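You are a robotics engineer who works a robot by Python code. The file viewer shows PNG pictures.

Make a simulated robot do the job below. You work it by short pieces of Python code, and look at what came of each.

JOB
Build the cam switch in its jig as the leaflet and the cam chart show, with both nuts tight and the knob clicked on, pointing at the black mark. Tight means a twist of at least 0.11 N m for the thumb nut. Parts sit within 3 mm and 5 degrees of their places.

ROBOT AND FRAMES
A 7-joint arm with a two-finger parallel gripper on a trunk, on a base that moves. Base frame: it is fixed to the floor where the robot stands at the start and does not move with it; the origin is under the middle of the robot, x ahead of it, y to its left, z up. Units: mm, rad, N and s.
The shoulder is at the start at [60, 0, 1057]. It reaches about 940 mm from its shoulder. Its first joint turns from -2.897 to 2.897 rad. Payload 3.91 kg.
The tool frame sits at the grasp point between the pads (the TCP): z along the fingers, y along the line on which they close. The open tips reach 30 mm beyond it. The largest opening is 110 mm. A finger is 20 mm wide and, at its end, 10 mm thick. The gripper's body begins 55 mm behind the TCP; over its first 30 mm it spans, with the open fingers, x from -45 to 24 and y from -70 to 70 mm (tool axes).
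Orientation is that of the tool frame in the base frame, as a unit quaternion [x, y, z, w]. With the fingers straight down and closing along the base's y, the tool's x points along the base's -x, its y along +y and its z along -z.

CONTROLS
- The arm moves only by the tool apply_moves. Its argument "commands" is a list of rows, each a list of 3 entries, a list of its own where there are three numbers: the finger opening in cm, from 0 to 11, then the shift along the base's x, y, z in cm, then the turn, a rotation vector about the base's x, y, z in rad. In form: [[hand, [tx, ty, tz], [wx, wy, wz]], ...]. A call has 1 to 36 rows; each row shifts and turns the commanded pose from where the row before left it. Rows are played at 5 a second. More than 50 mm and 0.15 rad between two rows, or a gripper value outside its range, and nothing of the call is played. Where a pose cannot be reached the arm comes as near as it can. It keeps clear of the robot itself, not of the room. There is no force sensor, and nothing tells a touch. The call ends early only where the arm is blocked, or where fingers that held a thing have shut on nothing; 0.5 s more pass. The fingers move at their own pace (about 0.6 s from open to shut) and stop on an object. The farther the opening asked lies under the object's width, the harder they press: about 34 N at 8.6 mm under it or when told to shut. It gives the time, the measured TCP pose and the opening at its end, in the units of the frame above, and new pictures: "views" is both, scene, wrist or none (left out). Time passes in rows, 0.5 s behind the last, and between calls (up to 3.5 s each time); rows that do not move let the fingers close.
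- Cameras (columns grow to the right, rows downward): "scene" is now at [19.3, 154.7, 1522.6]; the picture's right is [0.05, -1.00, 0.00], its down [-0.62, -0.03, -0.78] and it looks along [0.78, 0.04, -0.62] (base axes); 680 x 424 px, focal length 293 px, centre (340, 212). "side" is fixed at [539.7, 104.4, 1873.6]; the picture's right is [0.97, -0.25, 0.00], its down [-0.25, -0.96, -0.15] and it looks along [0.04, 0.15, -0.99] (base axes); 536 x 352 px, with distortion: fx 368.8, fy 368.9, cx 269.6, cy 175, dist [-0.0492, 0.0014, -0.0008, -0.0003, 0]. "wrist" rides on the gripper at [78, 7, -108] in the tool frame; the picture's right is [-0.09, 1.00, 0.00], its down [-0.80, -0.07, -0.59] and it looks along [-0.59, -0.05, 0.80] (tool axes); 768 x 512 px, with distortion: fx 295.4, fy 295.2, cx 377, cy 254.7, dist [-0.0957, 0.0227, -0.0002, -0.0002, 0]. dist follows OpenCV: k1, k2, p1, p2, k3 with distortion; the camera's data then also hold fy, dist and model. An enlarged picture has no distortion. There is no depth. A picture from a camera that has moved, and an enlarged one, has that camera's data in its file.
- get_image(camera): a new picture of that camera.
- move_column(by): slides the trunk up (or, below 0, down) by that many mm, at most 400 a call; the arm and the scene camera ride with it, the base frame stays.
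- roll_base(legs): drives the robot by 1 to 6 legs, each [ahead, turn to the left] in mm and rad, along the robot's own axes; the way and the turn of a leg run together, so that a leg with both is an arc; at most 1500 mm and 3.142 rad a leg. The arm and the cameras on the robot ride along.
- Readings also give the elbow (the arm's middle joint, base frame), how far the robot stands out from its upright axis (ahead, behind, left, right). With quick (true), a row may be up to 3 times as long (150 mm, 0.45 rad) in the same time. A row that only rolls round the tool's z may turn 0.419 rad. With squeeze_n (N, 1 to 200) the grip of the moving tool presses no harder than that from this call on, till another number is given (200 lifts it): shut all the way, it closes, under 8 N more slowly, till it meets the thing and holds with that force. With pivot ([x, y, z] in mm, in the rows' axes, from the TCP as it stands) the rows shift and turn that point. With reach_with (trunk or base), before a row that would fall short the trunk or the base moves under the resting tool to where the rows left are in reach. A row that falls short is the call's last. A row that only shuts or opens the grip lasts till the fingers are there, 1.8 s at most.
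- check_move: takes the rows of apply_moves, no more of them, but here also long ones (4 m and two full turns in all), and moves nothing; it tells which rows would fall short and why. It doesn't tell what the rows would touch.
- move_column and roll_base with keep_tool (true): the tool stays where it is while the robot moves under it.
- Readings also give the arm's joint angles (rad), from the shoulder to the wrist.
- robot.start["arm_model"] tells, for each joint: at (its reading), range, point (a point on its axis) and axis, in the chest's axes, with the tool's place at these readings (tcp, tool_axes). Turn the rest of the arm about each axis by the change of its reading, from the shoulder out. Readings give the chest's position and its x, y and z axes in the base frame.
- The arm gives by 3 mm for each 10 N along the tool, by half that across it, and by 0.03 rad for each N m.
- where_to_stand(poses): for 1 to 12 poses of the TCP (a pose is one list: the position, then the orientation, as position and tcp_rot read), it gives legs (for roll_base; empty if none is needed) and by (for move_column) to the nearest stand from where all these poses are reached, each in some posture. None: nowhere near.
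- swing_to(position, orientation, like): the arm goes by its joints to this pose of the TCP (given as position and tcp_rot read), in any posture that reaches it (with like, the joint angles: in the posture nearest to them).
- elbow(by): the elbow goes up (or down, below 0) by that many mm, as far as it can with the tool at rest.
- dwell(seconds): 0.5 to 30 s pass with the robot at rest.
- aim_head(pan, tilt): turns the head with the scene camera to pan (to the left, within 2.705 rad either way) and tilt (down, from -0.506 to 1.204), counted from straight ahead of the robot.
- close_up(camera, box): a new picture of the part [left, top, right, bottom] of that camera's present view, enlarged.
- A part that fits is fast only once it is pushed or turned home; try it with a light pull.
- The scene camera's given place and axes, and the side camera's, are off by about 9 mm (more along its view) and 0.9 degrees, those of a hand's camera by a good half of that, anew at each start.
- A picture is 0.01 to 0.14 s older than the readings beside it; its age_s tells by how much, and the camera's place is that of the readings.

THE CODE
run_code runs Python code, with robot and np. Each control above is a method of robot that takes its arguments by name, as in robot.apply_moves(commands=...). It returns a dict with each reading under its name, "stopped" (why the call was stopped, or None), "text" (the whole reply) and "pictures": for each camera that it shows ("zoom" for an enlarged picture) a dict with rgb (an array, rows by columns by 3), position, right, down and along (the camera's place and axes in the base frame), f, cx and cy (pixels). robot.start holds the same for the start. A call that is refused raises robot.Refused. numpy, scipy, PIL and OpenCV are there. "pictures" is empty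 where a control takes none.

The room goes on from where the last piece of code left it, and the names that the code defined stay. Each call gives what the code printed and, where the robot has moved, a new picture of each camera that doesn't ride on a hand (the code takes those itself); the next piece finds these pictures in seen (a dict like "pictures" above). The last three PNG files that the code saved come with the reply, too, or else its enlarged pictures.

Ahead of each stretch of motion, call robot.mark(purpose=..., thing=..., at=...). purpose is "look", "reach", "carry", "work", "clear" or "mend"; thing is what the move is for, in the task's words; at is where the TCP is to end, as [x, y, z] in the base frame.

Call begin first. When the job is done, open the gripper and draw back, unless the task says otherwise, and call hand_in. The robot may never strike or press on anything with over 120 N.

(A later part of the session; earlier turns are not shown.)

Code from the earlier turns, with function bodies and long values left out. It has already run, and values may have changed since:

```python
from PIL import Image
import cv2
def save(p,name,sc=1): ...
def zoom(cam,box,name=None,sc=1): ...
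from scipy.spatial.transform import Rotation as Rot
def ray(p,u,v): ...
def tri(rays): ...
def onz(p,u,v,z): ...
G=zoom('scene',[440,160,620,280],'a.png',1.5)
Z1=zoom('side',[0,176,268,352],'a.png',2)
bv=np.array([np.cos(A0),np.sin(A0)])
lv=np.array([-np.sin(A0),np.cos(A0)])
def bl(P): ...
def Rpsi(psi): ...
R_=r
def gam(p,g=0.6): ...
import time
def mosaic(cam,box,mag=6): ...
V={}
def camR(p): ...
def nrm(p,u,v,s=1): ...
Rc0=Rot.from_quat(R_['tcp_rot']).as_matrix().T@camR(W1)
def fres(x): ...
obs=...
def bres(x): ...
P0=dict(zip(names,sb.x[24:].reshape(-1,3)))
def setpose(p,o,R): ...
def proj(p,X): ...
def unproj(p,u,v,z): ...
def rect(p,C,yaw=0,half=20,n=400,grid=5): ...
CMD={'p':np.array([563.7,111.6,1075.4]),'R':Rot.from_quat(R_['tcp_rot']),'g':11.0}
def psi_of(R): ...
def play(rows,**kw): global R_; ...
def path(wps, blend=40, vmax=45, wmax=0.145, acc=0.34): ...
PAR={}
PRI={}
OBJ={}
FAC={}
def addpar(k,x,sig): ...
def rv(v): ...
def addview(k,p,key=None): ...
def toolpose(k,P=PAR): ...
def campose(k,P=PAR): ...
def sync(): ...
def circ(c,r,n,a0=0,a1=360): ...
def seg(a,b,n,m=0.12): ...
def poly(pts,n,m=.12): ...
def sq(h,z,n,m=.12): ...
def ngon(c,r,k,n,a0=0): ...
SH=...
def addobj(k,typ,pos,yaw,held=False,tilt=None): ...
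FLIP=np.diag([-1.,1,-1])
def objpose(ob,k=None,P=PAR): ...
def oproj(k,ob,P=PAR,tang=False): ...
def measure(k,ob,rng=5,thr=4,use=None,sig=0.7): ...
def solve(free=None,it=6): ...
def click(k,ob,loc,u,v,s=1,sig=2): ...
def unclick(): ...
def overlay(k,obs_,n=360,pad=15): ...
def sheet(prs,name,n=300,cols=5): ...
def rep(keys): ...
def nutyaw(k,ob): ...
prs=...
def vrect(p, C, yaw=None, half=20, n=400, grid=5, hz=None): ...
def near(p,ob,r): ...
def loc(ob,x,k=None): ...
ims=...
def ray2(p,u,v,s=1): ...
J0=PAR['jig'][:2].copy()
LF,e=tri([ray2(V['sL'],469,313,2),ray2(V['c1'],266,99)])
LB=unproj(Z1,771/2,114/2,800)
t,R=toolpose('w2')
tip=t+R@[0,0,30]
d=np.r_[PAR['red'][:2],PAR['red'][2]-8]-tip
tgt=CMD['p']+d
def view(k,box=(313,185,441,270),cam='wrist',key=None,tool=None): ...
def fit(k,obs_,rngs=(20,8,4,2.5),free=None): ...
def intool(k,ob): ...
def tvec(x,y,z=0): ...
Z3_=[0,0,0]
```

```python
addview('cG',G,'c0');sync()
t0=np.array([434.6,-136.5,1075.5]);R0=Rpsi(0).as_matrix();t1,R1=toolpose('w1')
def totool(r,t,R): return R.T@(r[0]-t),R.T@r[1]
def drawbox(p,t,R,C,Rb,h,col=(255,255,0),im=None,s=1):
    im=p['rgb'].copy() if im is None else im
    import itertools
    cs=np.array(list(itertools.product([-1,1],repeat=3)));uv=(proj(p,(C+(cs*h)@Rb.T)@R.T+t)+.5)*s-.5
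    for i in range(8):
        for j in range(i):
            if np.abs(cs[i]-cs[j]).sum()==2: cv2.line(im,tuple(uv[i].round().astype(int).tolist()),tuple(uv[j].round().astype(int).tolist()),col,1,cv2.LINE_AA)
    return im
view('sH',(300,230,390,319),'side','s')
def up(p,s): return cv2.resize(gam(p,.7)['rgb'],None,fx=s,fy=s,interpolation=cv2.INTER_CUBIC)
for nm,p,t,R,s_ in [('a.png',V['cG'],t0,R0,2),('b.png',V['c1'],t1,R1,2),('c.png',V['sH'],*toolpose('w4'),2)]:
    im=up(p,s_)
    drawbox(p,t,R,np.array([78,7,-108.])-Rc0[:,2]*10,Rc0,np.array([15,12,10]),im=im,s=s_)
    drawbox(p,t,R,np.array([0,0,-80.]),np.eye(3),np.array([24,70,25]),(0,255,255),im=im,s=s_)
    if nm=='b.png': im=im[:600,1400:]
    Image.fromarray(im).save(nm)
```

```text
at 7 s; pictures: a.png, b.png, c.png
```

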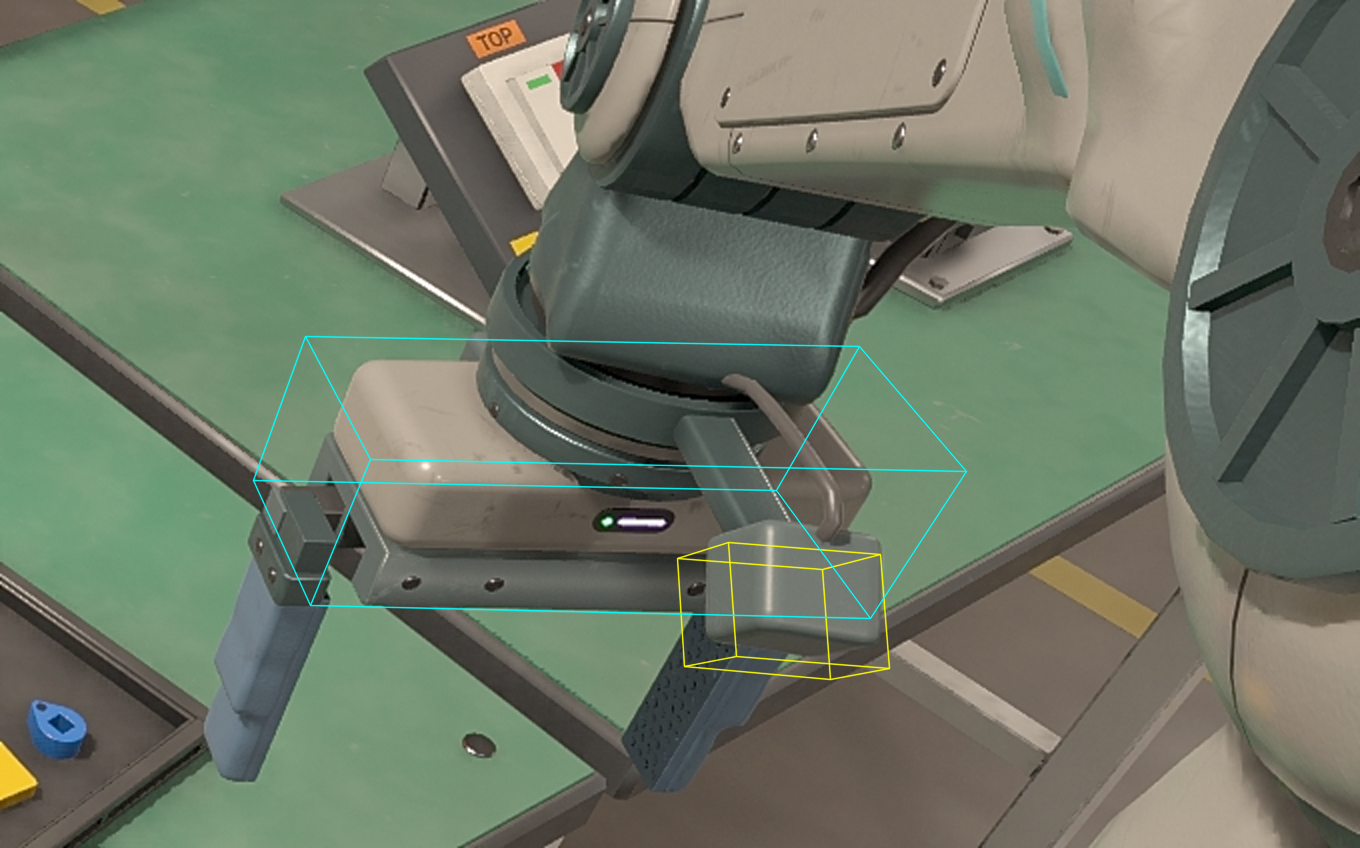

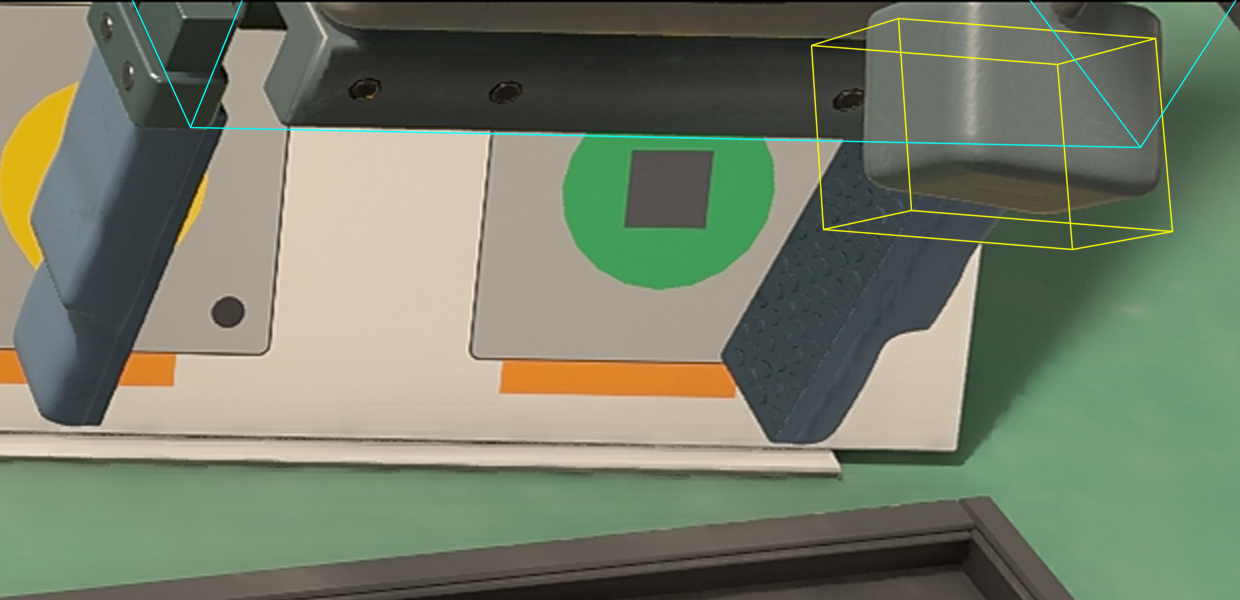

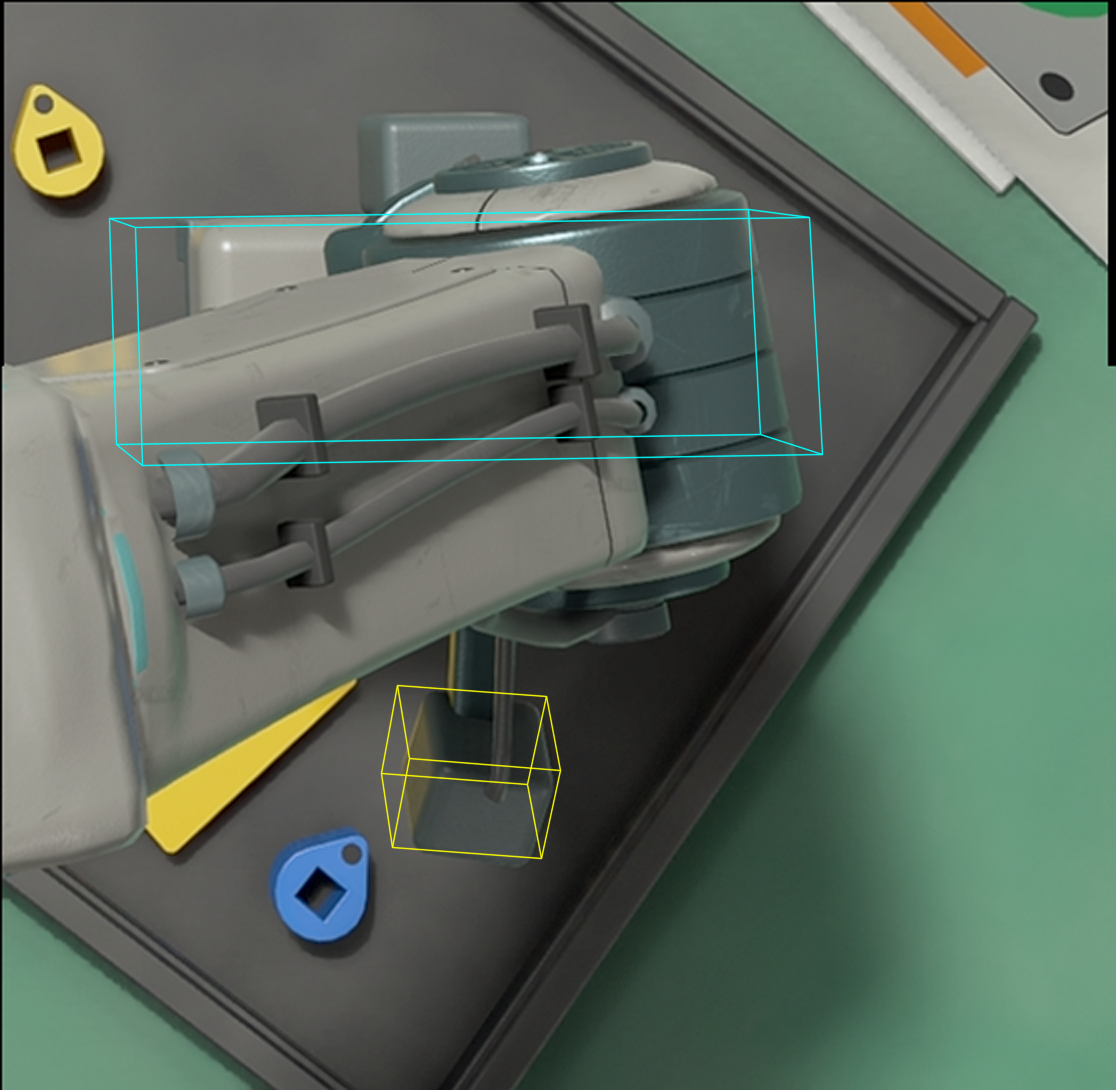

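```python
CMD['tilt']=(CMD['R']*Rpsi(CMD['psi']).inv()).as_rotvec()[:2]; print(CMD['tilt'])
def Rfull(psi,tilt): return Rot.from_rotvec([*tilt,0])*Rpsi(psi)
def path(wps,blend=40,vmax=45,wmax=0.145,acc=0.34,start=None):
    st=start if start is not None else np.r_[CMD['p'],CMD['psi'],CMD['g'],(CMD['R']*Rpsi(CMD['psi']).inv()).as_rotvec()[:2]]
    pts=[st]
    for w in wps: pts.append(np.r_[w[0],w[1],w[2],w[3] if len(w)>3 else pts[-1][5:]])
    dense=[pts[0]]
    for i in range(1,len(pts)):
        if i==len(pts)-1: dense+=list(np.linspace(dense[-1],pts[i],60)[1:]);break
        a,b,c=pts[i-1],pts[i],pts[i+1]; bd=blend[i-1] if hasattr(blend,'__len__') else blend
        la,lc=np.linalg.norm((b-a)[:3]),np.linalg.norm((c-b)[:3])
        s=b+(a-b)*min(0.5,bd/max(la,1e-6));e=b+(c-b)*min(0.5,bd/max(lc,1e-6))
        dense+=list(np.linspace(dense[-1],s,60)[1:])
        dense+=[(1-t)**2*s+2*t*(1-t)*b+t*t*e for t in np.linspace(0,1,40)[1:]]
    D=np.array(dense);d=np.diff(D,axis=0)
    cost=np.maximum(np.linalg.norm(d[:,:3],axis=1)/vmax,np.linalg.norm(np.c_[np.radians(d[:,3]),d[:,5:]],axis=1)/wmax)+1e-9
    S=np.r_[0,np.cumsum(cost)];n=1
    while True:
        v=np.minimum(1,np.minimum(np.arange(1,n+1),np.arange(n,0,-1))*acc)
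        if v.sum()>=S[-1]:break
        n+=1
    s=np.r_[0,np.cumsum(v)]*S[-1]/v.sum()
    Q=np.array([np.interp(s,S,D[:,k]) for k in range(7)]).T;path.Q=Q
    Rs=[Rfull(q[3],q[5:]) for q in Q]
    return [[min(11,max(0,round(Q[i+1,4],3))),(Q[i+1,:3]-Q[i,:3])/10,(Rs[i+1]*Rs[i].inv()).as_rotvec()] for i in range(n)]
def xy(b,l,z): return np.r_[J0+b*bv+l*lv,z]
def leafclear(Q):
    # least distance from hand points to the leaflet board
    import itertools
    cs=np.array(list(itertools.product([-1,0,1],repeat=3)));out=[]
    for q in np.array([np.interp(np.linspace(0,len(Q)-1,6*len(Q)),np.arange(len(Q)),Q[:,k]) for k in range(7)]).T:
        pts=np.vstack([PAR['mount'][:3]+(cs*[13,12,11]-[0,0,11])@Rc0.T,cs*[24,max(58,q[4]*5+16),25]+[0,0,-80],cs*[11,17,15]+[-34,0,-88],circ((0,0,-125),48,16)[:,:3],circ((0,0,-160),55,16)[:,:3],circ((0,0,-205),55,16)[:,:3]])
        X=Rfull(q[3],q[5:]).apply(pts)+q[:3];b=(X[:,:2]-J0)@bv;l=(X[:,:2]-J0)@lv
        A=np.array([-132,799.]);B=np.array([16.5,1062.]);P=np.c_[b,X[:,2]];tt=((P-A)@(B-A)/((B-A)@(B-A))).clip(0,1)
        d=(np.linalg.norm(P-A-tt[:,None]*(B-A),axis=1)-2.5).clip(0);out.append(np.hypot(d,(104.2-l).clip(0)).min())
    return round(min(out),1),int(np.argmin(out)/6)
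def chk(rows):
    r=robot.check_move(commands=[[float(g),[float(a) for a in t],[float(a) for a in w]] for g,t,w in rows[:36]]);print(len(rows),'rows; leaflet',leafclear(path.Q),r['text'][:300])
tl=0.023*bv  # rotation about +b leans the top to the right
print(Rfull(-60.6,tl).apply([0,0,-150])[:2]@lv)
off=Rfull(-60.6,tl).apply(FLIP@(PAR['Hred'][:3]+[0,0,-11.7]));T=PAR['jig'][:3]+[0,0,29]-off;print(T)
rows=path([(CMD['p']+[0,0,50],68,0),(xy(5,-90,985),-35,0),(T,-60.6,0,tl)],blend=[25,45]);chk(rows)
robot.mark(purpose='carry',thing='red cam',at=[float(T[0]),float(T[1]),862])
play(rows)
view('w5',(240,90,540,295));save(V['w5'],'a.png',.7)
```

```text
[-0.002  0.001]
-3.4496958330453285
[513.284 212.512 975.966]
19 rows; leaflet (np.float64(28.2), 19) every row is in reach
t 11.4 cmd [513.28 212.51 975.97] -60.6 meas-cmd [ 2.1  1.  -0.1] [-0.004 -0.     0.002] open 19.8 q [-0.414, 0.264, -0.55, 2.19, 0.232, 0.744, 1.283] chest z 1056.4 stopped None
at 11 s; pictures: scene, side, a.png
```

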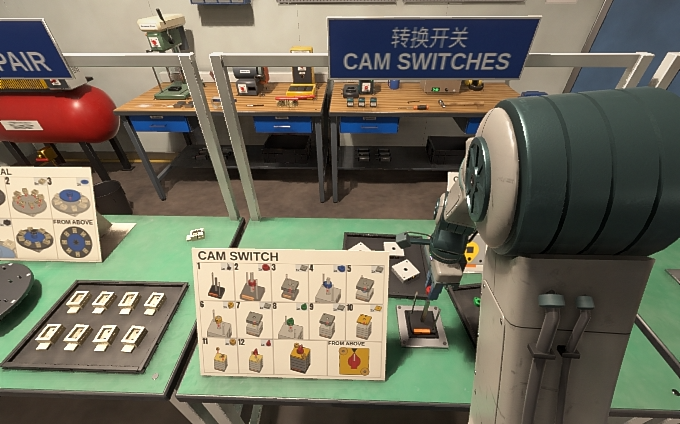

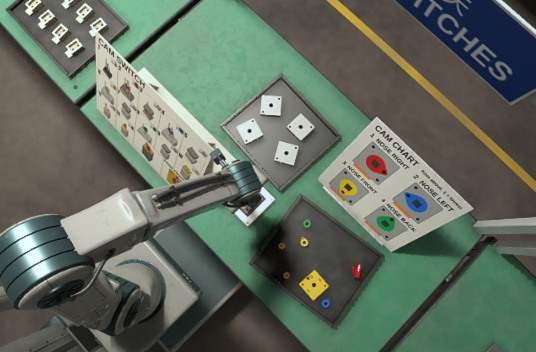

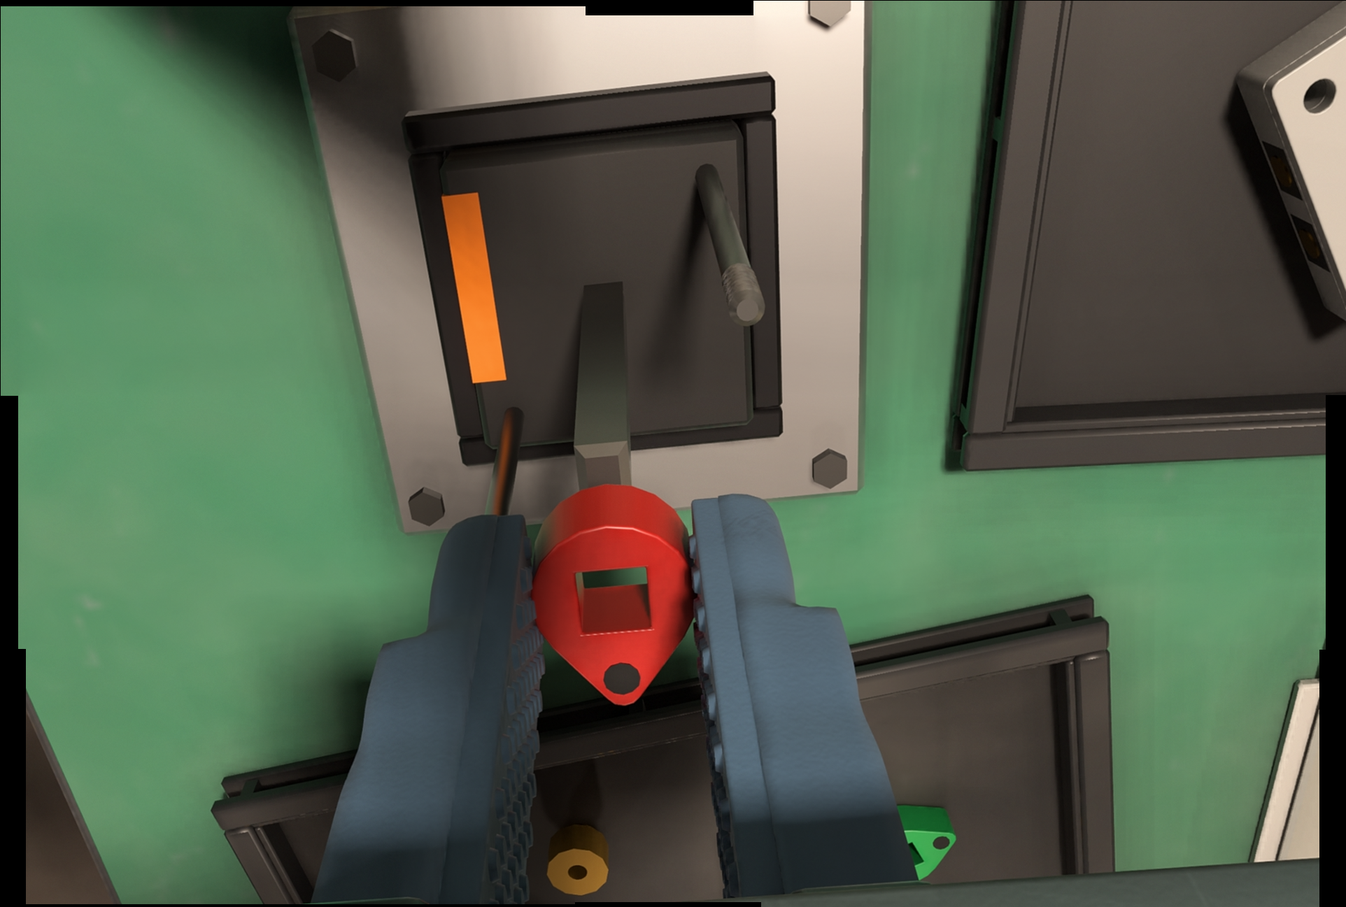

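```python
def rodsil(c,r,z0,z1,o,n):
    d=o[:2]-np.array(c);D=np.linalg.norm(d);d=d/D;nn=np.array([-d[1],d[0]])
    return np.vstack([seg([*(c+sg*nn*r),z0],[*(c+sg*nn*r),z1],n,0.03) for sg in(1,-1)])
def jigshape(s,o):
    h=s[1]
    return np.vstack([sq(s[0],0,6,.2),circ((h,h,s[3]),s[2],16),circ((-h,-h,s[3]),s[2],16),sq(s[4],-s[5],6,.2)]+[seg((a*s[4],b*s[4],-86),(a*s[4],b*s[4],-4),20,.02) for a in(1,-1) for b in(1,-1)]+[rodsil(np.array([a*h,a*h]),s[6],-85,-12,o,20) for a in(1,-1)]+[rodsil(np.array([a*h,a*h]),s[7],-9,-1,o,6) for a in(1,-1)]+[poly([(s[8],s[10],s[12]),(s[9],s[10],s[12]),(s[9],s[11],s[12]),(s[8],s[11],s[12])],10)])
SH['jig']=jigshape;old=PAR['S_jig'].copy();addpar('S_jig',[2.5,22.5,1.5,1.7,4,2,2.4,2.5,-23.2,-30.3,24,-16,-85.8],[.4]*8+[2]*5)
def olocal(k,ob,P=PAR):
    typ=OBJ[ob][0];t,R=objpose(ob,k,P);o,Rc_=campose(k,P)
    L=SH[typ](P['S_'+typ],R.T@(o-t)) if typ=='jig' else SH[typ](P['S_'+typ])
    return L,t,R,o,Rc_
def oproj(k,ob,P=PAR,tang=False):
    L,t,R,o,Rc_=olocal(k,ob,P);p=V[k]
    def f(X): c=(X@R.T+t-o)@Rc_;return c[:,:2]/c[:,2:]*p['f']+[p['cx'],p['cy']]
    uv=f(L[:,:3])
    if not tang:return uv
    d=f(L[:,:3]+.01*L[:,3:])-uv;d/=np.linalg.norm(d,axis=1)[:,None];return uv,d
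STATE={'held':'Hred','stack':0,'cam':False}
BOX={'cam':([2,0,-6],[12.5,10,5.7]),'plate':([0,0,-8.6],[29.7,29.7,8.4]),'cover':([0,0,-4.1],[29.7,29.7,3.9]),'nut':([0,0,-7.6],[8.6,8.6,7.4]),'knob':([0,0,-12],[16,11,12])}
def visible(k,ob):
    L,t,R,o,_=olocal(k,ob);X=L[:,:3]@R.T+t;p=V[k];st=p.get('st',{'held':None,'stack':0,'cam':False});bx=[]
    tk=k if p.get('cam')=='wrist' else p.get('tool')
    if tk:
        tt,Rt=toolpose(tk);w=V[tk]['opening']/2
        for sg in(1,-1): bx+=[(tt,Rt,[0,sg*(w+4.6),-12.5],[10.2,5.6,42.8]),(tt,Rt,[0,sg*(w+8),-25],[10.5,8,30])]
        bx.append((tt,Rt,[0,0,-80],[24.5,60,25.5]))
        if st['held'] and st['held']!=ob: bx.append((*objpose(st['held'],k),*BOX[OBJ[st['held']][0]]))
    tj,Rj=objpose('jig');bx.append((tj,Rj,[0,0,-45],[3.8,3.8,42.6]));h=st['stack']
    bx.append((tj,Rj,[0,0,-97+h/2],[29.5,29.5,9.3+h/2]))
    if st['cam'] and OBJ[ob][0]!='cam': bx.append((tj,Rj,[0,0,-81+h],[11,11,6]))
    ok=np.ones(len(X),bool)
    for tb,Rb,c,hh in bx:
        a=Rb.T@(o-tb)-c;d=(X-o)@Rb+1e-12;t1=(-np.array(hh)-a)/d;t2=(np.array(hh)-a)/d
        lo=np.minimum(t1,t2).max(1);hi=np.maximum(t1,t2).min(1);ok&=~((lo<hi)&(lo<1)&(hi>0))
    if ob=='jig' and h>0: ok[-40:]=False
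    return ok
_measure=measure
def measure(k,ob,rng=5,thr=1.5,use=None,sig=0.7):
    ok=visible(k,ob)
    if use is not None: m=np.zeros(len(ok),bool);m[use]=True;ok&=m
    _measure(k,ob,rng,thr,np.where(ok)[0],sig)
def overlay(k,obs_,n=360,pad=15):
    obs_=[obs_] if isinstance(obs_,str) else obs_
    uv=np.vstack([oproj(k,o)[visible(k,o)] for o in obs_]);H,W=V[k]['rgb'].shape[:2];uv=uv[(uv>0).all(1)&(uv<[W,H]).all(1)]
    if len(uv)==0: return np.zeros((n,n,3),np.uint8)
    c=(uv.max(0)+uv.min(0))/2;h=(uv.max(0)-uv.min(0)).max()/2+pad;sc=n/2/h
    M=np.array([[sc,0,n/2-sc*c[0]],[0,sc,n/2-sc*c[1]]]);im=cv2.warpAffine(V[k]['rgb'],M,(n,n),flags=cv2.INTER_CUBIC)
    for q in uv*sc+M[:,2]: cv2.circle(im,(int(q[0]*16),int(q[1]*16)),12,(0,255,255),-1,cv2.LINE_AA,4)
    cv2.putText(im,k+' '+obs_[0],(3,14),0,.5,(255,0,255));return im
_view=view
def view(k,*a,**kw): p=_view(k,*a,**kw);p['st']=dict(STATE);return p
V['w5']['st']=dict(STATE)
BOLTS=['boltBL','boltBR','boltFR','boltFL']
for b in BOLTS: addobj(b,'bolt',P0[b],0)
for c,k,uv in obs:
    vk={'s':'s1','c0':'cj'}.get(c,c)
    if k in BOLTS: click(vk,k,(0,0,0),uv[0]*V[vk]['f']+V[vk]['cx'],uv[1]*V[vk]['f']+V[vk]['cy'],sig=1)
for b,(u,v) in {'boltFL':(333,55),'boltFR':(426,507),'boltBR':(830,469)}.items(): click('w5',b,(0,0,0),u,v,.7)
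click('w5','jig',(22.5,22.5,1.7),747,309,.7);click('w5','nut1',(0,0,0),577,872,.7);click('w5','plA',(-22.5,-22.5,0),1319,95,.7)
solve(BOLTS+['w5']);unclick()
for b in BOLTS: PAR[b][3]=PRI[b][0][3]=0
for u,v in [(477,193),(506,379)]: print(bl(unproj(V['w5'],u/.7,v/.7,827.8)))
rep(['w5']+BOLTS)
view('c5',(365,270,478,350),'scene','c1','w5')
sheet([('w5',['jig','Hred']+BOLTS)],'a.png',1100);sheet([('c5',['jig','Hred']+BOLTS)],'b.png',900)
```

```text
[-22.878  24.03 ]
[-22.749 -13.553]
w5 [-0.186  1.115  0.55   0.001  0.001  0.   ] +- [0.18  0.173 0.31  0.001 0.001 0.001]
boltBL [530.21 280.5  810.7    0.     0.     0.  ] +- [ 0.476  0.301  0.88  28.648  0.057  0.057]
boltBR [579.25 196.   810.28   0.     0.     0.  ] +- [ 0.215  0.166  0.508 28.648  0.057  0.057]
boltFR [494.66 146.76 810.73   0.     0.     0.  ] +- [ 0.134  0.141  0.448 28.648  0.057  0.057]
boltFL [445.27 231.58 811.92   0.     0.     0.  ] +- [ 0.117  0.157  0.385 28.648  0.057  0.057]
at 11 s; pictures: a.png, b.png
```

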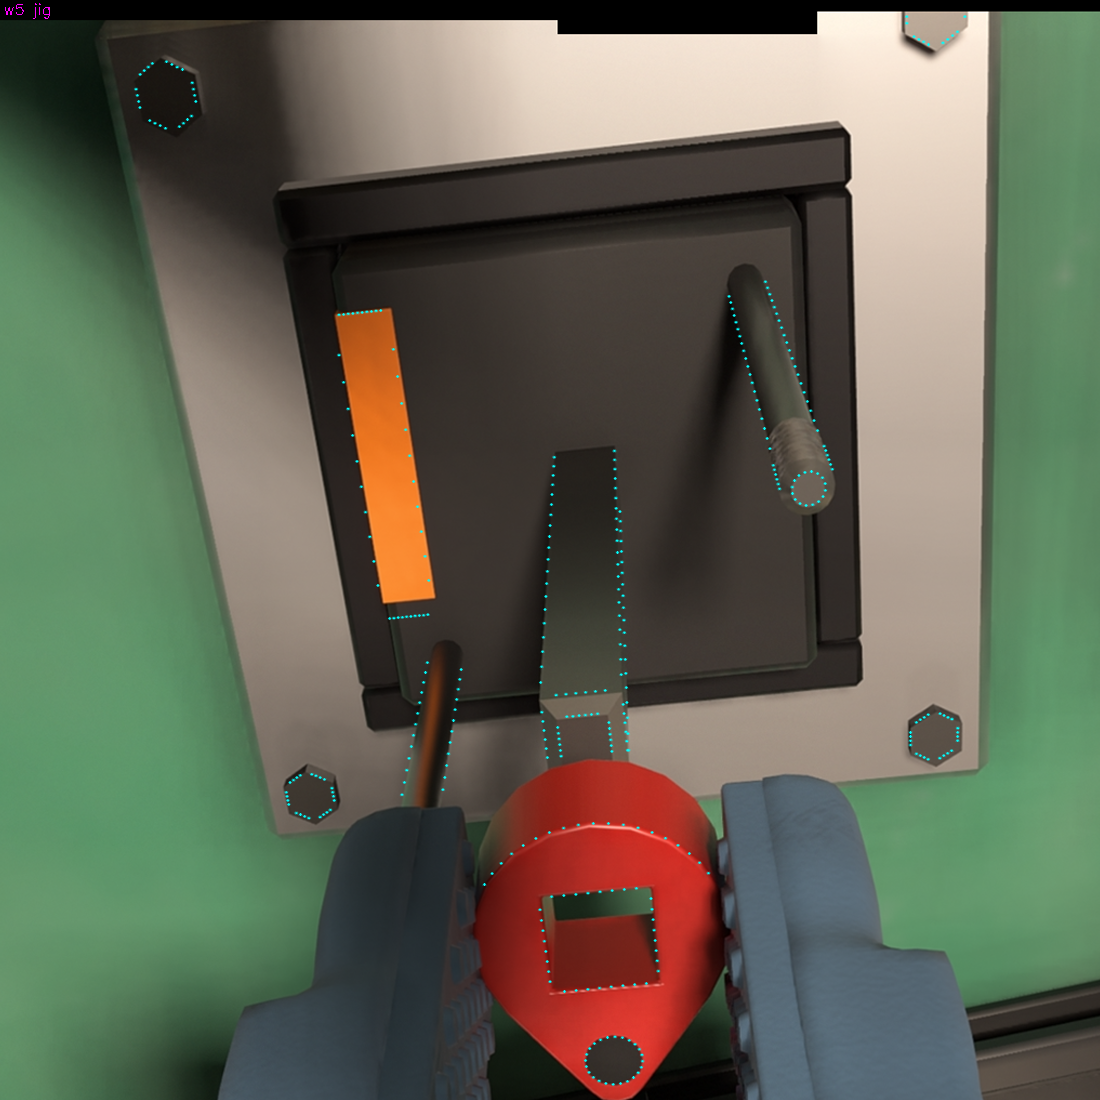

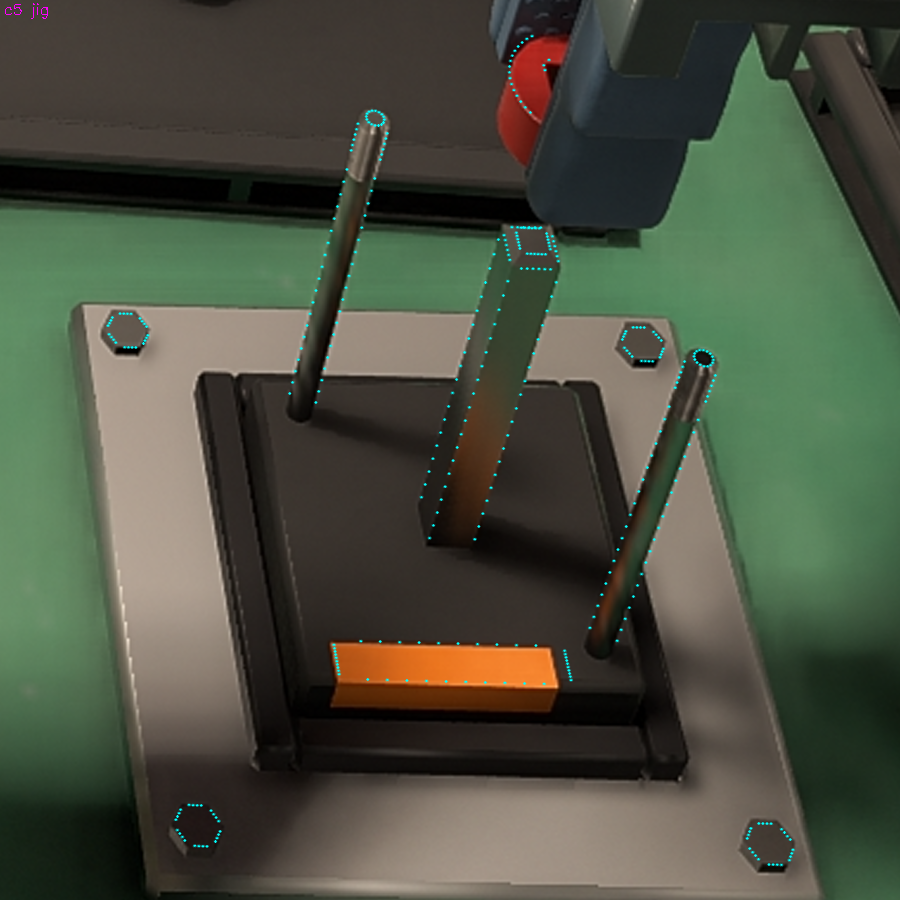

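```python
PAR['S_jig'][11]=PRI['S_jig'][0][11]=-13.6;PAR['S_jig'][8]=-22.8;PAR['S_bolt'][0]=PRI['S_bolt'][0][0]=4.8
def ownkey(k): V[k]['key']=k;addpar(k,PAR['c1'],[.6]*3+[.0008]*3)
print(V['c5']['position'],V['c1']['position'],V['c5']['along'],V['c1']['along'])
ownkey('c5')
prs+=[(v,o) for v in('sj','cj','c1','w1','w5','c5') for o in BOLTS+['jig']]+[('w3','red'),('w4','Hred'),('w5','Hred'),('w5','nut1'),('w5','plA'),('c5','Hred')];prs=list(dict.fromkeys(prs))
for g in (['green','yellow','red','blue'],BOLTS,['plA','plB','plC','plD'],['nut1','nut2']):
    FAC['z',g[0]]=(g,(lambda g:lambda P:np.diff([P[k][2] for k in g])/.15)(g),False)
t=time.time()
for rng in (6,3,2.5):
    for v,o in prs: measure(v,o,rng)
    solve(it=3)
print(time.time()-t)
rep(['mount','S_jig','S_cam','w1','w2','w3','w5','c5','jig','Hred']+BOLTS+['plA','plB','plC','plD'])
def align(k,ob,depth,tgt=(0,0,0),yaw=0):
    t,R=objpose(ob,k);tj,Rj=objpose('jig');B=t+R@[0,0,-depth];d=tj+Rj@np.array(tgt,float)-B
    dy=(np.degrees(PAR['jig'][3])+yaw-np.degrees(np.arctan2(R[1,0],R[0,0]))+180)%360-180
    print('to go',d.round(2),'(b,l)',np.round([d[:2]@bv,d[:2]@lv],2),'yaw',round(dy,2),'axis b,l',np.round([R[:2,2]@bv,R[:2,2]@lv],4),'tool-cmd',(toolpose(k)[0]-CMD['p']).round(2));return d,dy
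align('w5','Hred',11.7,yaw=-90)
sheet([('w5',['jig','Hred']+BOLTS)],'a.png',1100)
```

```text
[  58.7  159.3 1522.6] [  58.5  158.8 1522.6] [ 0.658  0.42  -0.625] [ 0.658  0.421 -0.624]
3.2888495922088623
mount [  78.271    5.93  -111.719   -0.007    0.006   -0.001] +- [0.163 0.182 0.207 0.001 0.001 0.001]
S_jig [  2.552  22.445   1.514   1.467   4.013   1.675   2.272   2.492 -22.842 -30.194  24.031 -14.04  -87.367] +- [0.026 0.025 0.023 0.104 0.013 0.104 0.015 0.026 0.053 0.056 0.062 0.063 0.141]
S_cam [ 4.426 11.44   2.405 10.382  0.205] +- [0.012 0.036 0.013 0.018 0.059]
w1 [-0.396  0.075  0.014 -0.    -0.001  0.001] +- [0.27  0.269 0.269 0.001 0.001 0.001]
w2 [ 0.729 -0.477  0.15  -0.     0.    -0.   ] +- [0.291 0.298 0.282 0.001 0.001 0.001]
w3 [-0.678  0.149 -0.351 -0.     0.    -0.   ] +- [0.29  0.312 0.339 0.001 0.001 0.001]
w5 [0.07  0.353 0.415 0.001 0.    0.   ] +- [0.282 0.332 0.264 0.001 0.001 0.001]
c5 [ 0.936 11.196 -9.685  0.004  0.008 -0.01 ] +- [0.491 0.435 0.489 0.001 0.001 0.001]
jig [512.56 213.18 914.2   30.25   0.02   0.03] +- [0.275 0.292 0.353 0.062 0.035 0.035]
Hred [ -0.59  -0.11 -22.11   0.6   -0.49  -0.26] +- [0.164 0.084 0.27  0.179 0.552 0.301]
boltBL [530.34 279.94 811.69   0.7   -0.     0.  ] +- [0.322 0.332 0.416 3.298 0.057 0.057]
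boltBR [579.29 195.58 811.78   0.29   0.    -0.  ] +- [0.285 0.286 0.403 2.318 0.057 0.057]
boltFR [494.92 146.38 811.84   0.23   0.    -0.  ] +- [0.268 0.29  0.397 1.955 0.057 0.057]
boltFL [445.7  230.81 811.93   0.25   0.     0.  ] +- [0.301 0.331 0.401 1.746 0.057 0.057]
plA [654.8  314.08 819.59 -29.48  -0.    -0.01] +- [0.354 0.346 0.422 0.102 0.055 0.054]
plB [716.18 380.16 819.6  -60.07  -0.     0.  ] +- [0.428 0.414 0.439 0.188 0.057 0.057]
plC [648.02 467.01 819.56 -18.82  -0.     0.  ] +- [0.47  0.488 0.452 0.214 0.057 0.057]
plD [566.59 406.2  819.54  13.97  -0.01   0.  ] +- [0.398 0.434 0.455 0.107 0.054 0.056]
to go [ -1.05  -0.77 -28.13] (b,l) [-1.3  -0.14] yaw 0.09 axis b,l [ 0.011 -0.016] tool-cmd [1.19 0.53 0.16]
at 11 s; pictures: a.png
```

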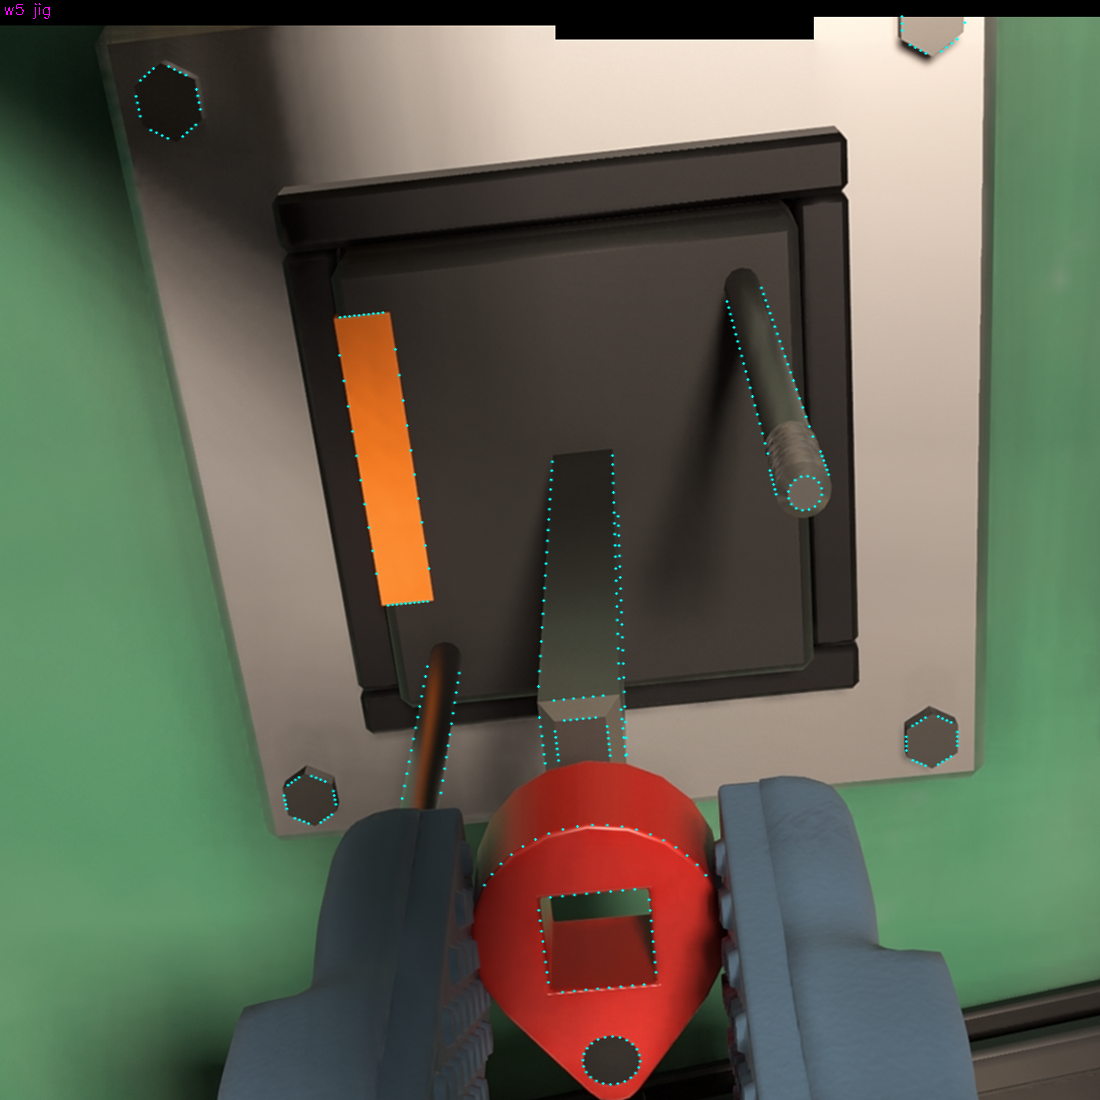

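```python
play(path([(CMD['p']+[-0.5,-0.4,-25.5],CMD['psi'],0)],vmax=20))
def jigview(k,box=(275,75,490,262),scene=False,extra=[],show=True):
    view(k,box);H=[STATE['held']] if STATE['held'] else []
    fit(k,['jig']+BOLTS+H+extra,rngs=(14,7,4,2.5),free=[k]+H)
    if scene:
        c='c'+k[1:];view(c,(365,270,478,350),'scene','c1',k);ownkey(c);fit(c,['jig']+BOLTS,rngs=(4,2.5))
        if show: sheet([(c,['jig']+H+BOLTS+extra)],'b.png',800)
    rep([k]+H)
    if show: sheet([(k,['jig']+H+BOLTS+extra)],'a.png',1000)
jigview('w6',scene=True);align('w6','Hred',11.7,yaw=-90)
```

```text
t 12.4 cmd [512.78 212.11 950.47] -60.6 meas-cmd [0.1 1.4 0.5] [-0.005 -0.002  0.003] open 19.8 q [-0.414, 0.323, -0.557, 2.218, 0.304, 0.675, 1.213] chest z 1056.8 stopped None
w6 [ 0.436  0.101  0.483 -0.     0.002  0.   ] +- [0.047 0.045 0.088 0.    0.    0.   ]
Hred [ -0.56  -0.1  -22.14   0.54  -0.33  -0.19] +- [0.114 0.019 0.201 0.135 0.468 0.223]
to go [ 0.12  0.12 -2.45] (b,l) [0.16 0.05] yaw 0.09 axis b,l [ 0.008 -0.018] tool-cmd [ 0.5   0.01 -0.  ]
at 12 s; pictures: scene, side, b.png, a.png
```

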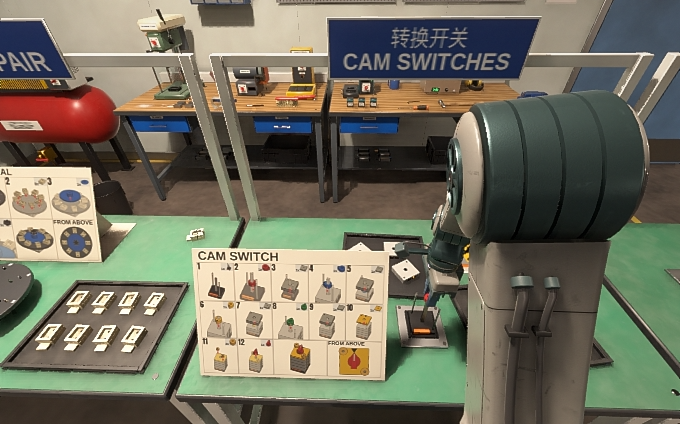

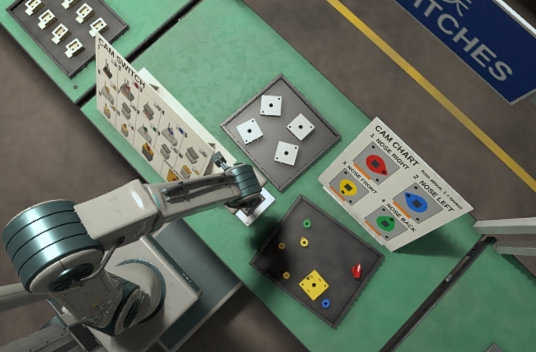

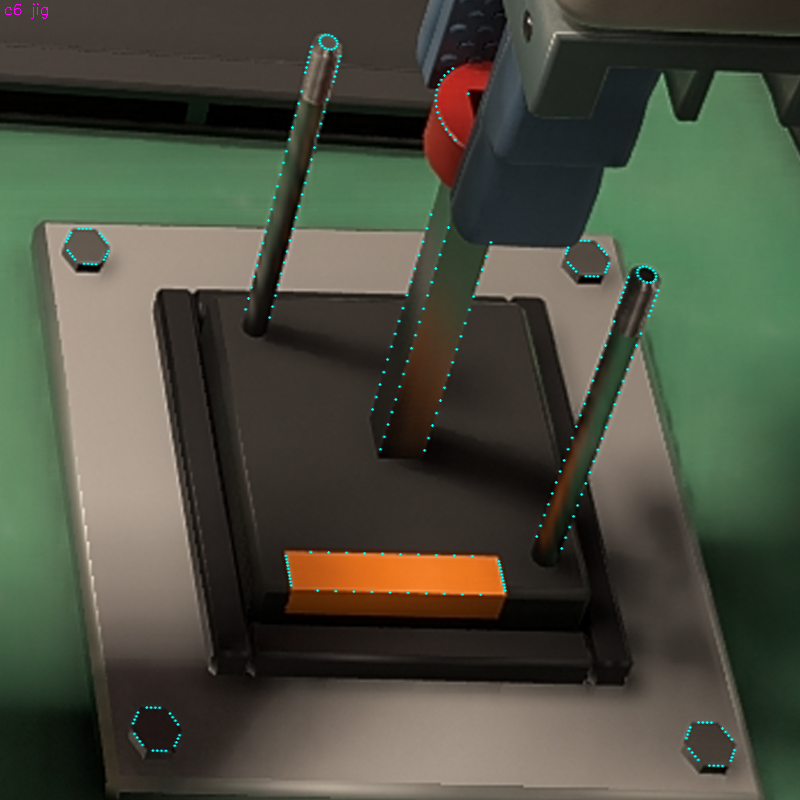

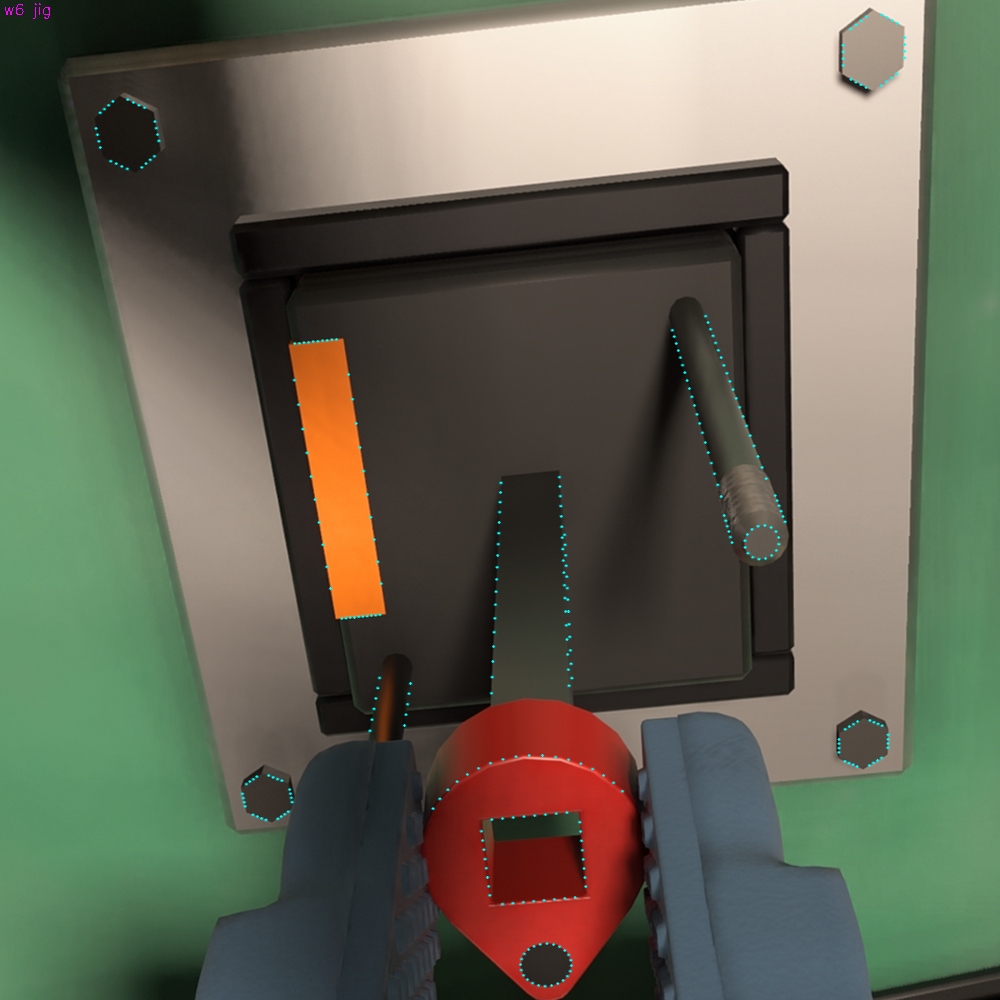

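```python
print(R_['elbow'],bl(R_['elbow']))
rows=path([(CMD['p']+[0.1,0.1,-15],CMD['psi'],0)],vmax=6);print(leafclear(path.Q));play(rows)
jigview('w7',scene=False);align('w7','Hred',11.7,yaw=-90)
zoom('scene',[365,225,478,296],'b.png',1.5);zoom('side',[185,130,274,189],'c.png',2)
```

```text
[277.0, 154.5, 1410.2] [-233.261   67.087]
(np.float64(8.5), 5)
t 13.7 cmd [512.88 212.21 935.47] -60.6 meas-cmd [ 0.2 -0.  -1.6] [-0.005 -0.002  0.003] open 19.8 q [-0.393, 0.354, -0.534, 2.231, 0.337, 0.634, 1.185] chest z 1056.7 stopped None
w7 [0.276 0.905 0.991 0.    0.001 0.001] +- [0.036 0.037 0.073 0.    0.    0.   ]
Hred [ -0.49  -0.1  -22.25   0.49  -0.2   -0.23] +- [0.108 0.017 0.19  0.117 0.415 0.204]
to go [ 0.45 -0.34 12.81] (b,l) [ 0.22 -0.52] yaw 0.11 axis b,l [ 0.005 -0.017] tool-cmd [-0.02  0.41 -0.14]
at 14 s; pictures: scene, side, a.png, b.png, c.png
```

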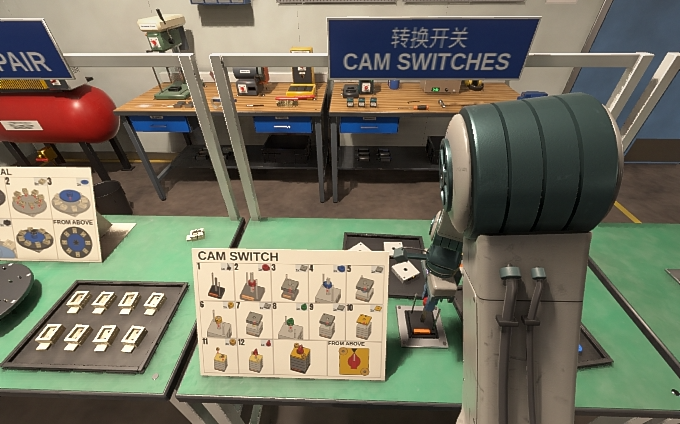

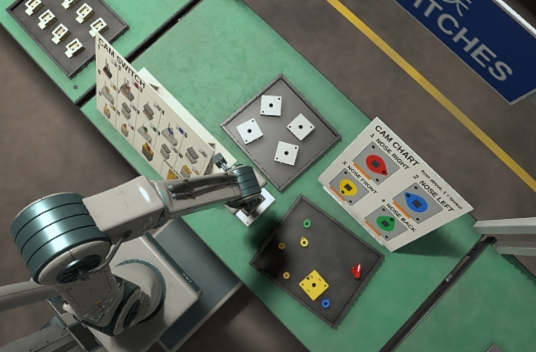

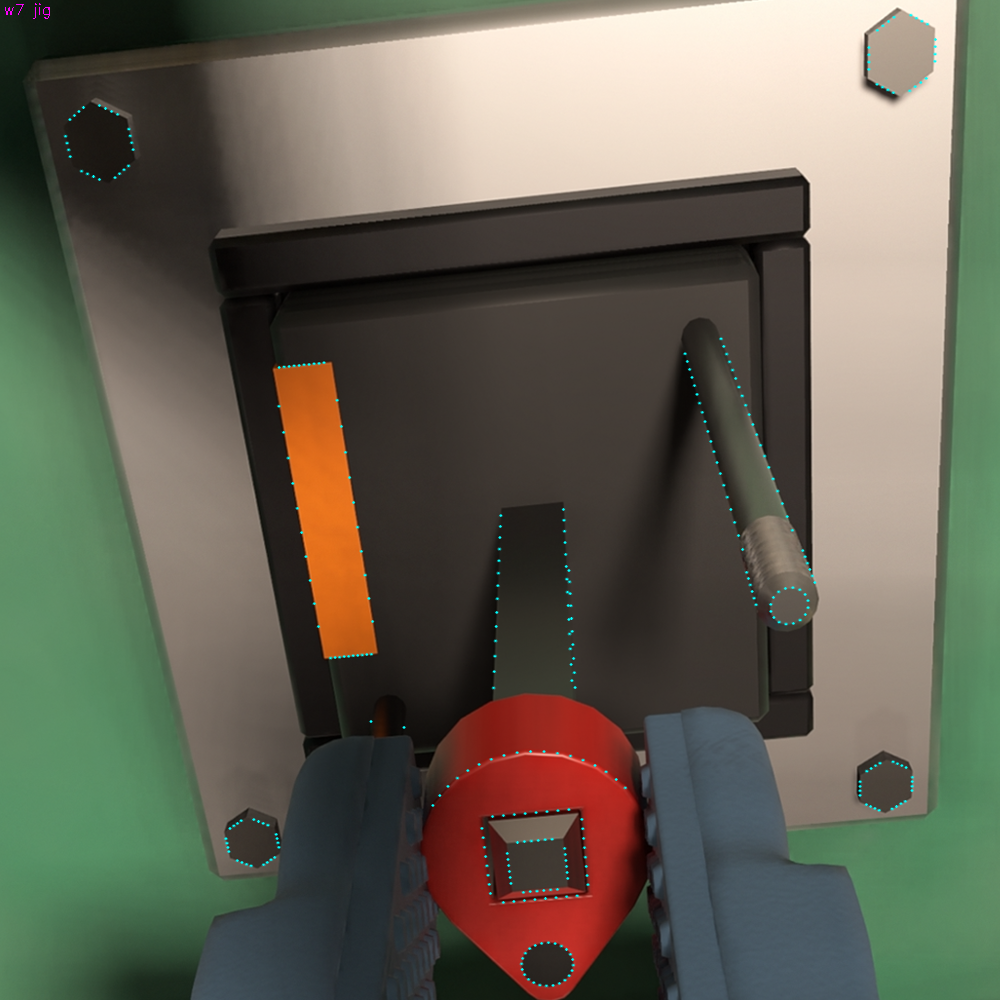

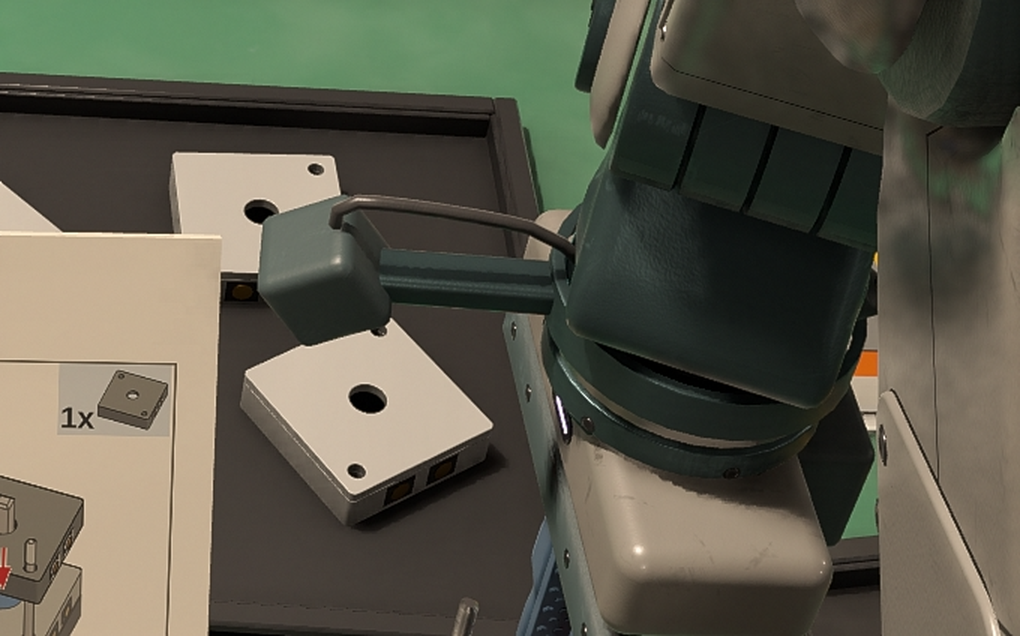

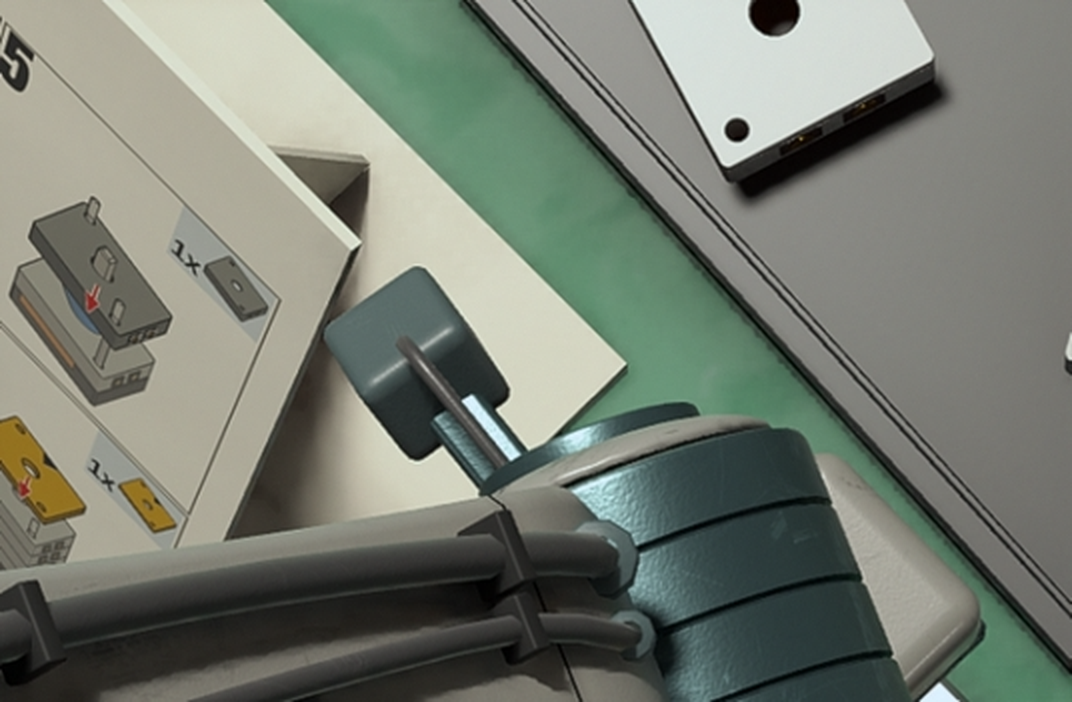

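```python
T=np.r_[CMD['p'][:2]+[0.3,-0.2],862.8]
rows=path([(T,CMD['psi'],0)],vmax=14);print(leafclear(path.Q));play(rows)
jigview('w8',box=(255,120,510,275));align('w8','Hred',11.7,tgt=(0,0,-87.7),yaw=-90)
```

```text
(np.float64(6.7), 3)
t 15.7 cmd [513.18 212.01 862.8 ] -60.6 meas-cmd [ 0.5 -0.9  0.1] [-0.007 -0.001  0.003] open 19.8 q [-0.264, 0.522, -0.393, 2.257, 0.501, 0.45, 1.031] chest z 1056.7 stopped None
w8 [0.031 0.998 0.399 0.001 0.    0.001] +- [0.03  0.046 0.082 0.001 0.001 0.001]
Hred [ -0.5   -0.09 -22.23   0.48  -0.22  -0.16] +- [0.106 0.016 0.188 0.112 0.39  0.201]
to go [-0.22  0.33 -2.21] (b,l) [-0.02  0.4 ] yaw 0.09 axis b,l [ 0.006 -0.017] tool-cmd [ 0.31 -0.02 -0.18]
at 16 s; pictures: scene, side, a.png
```

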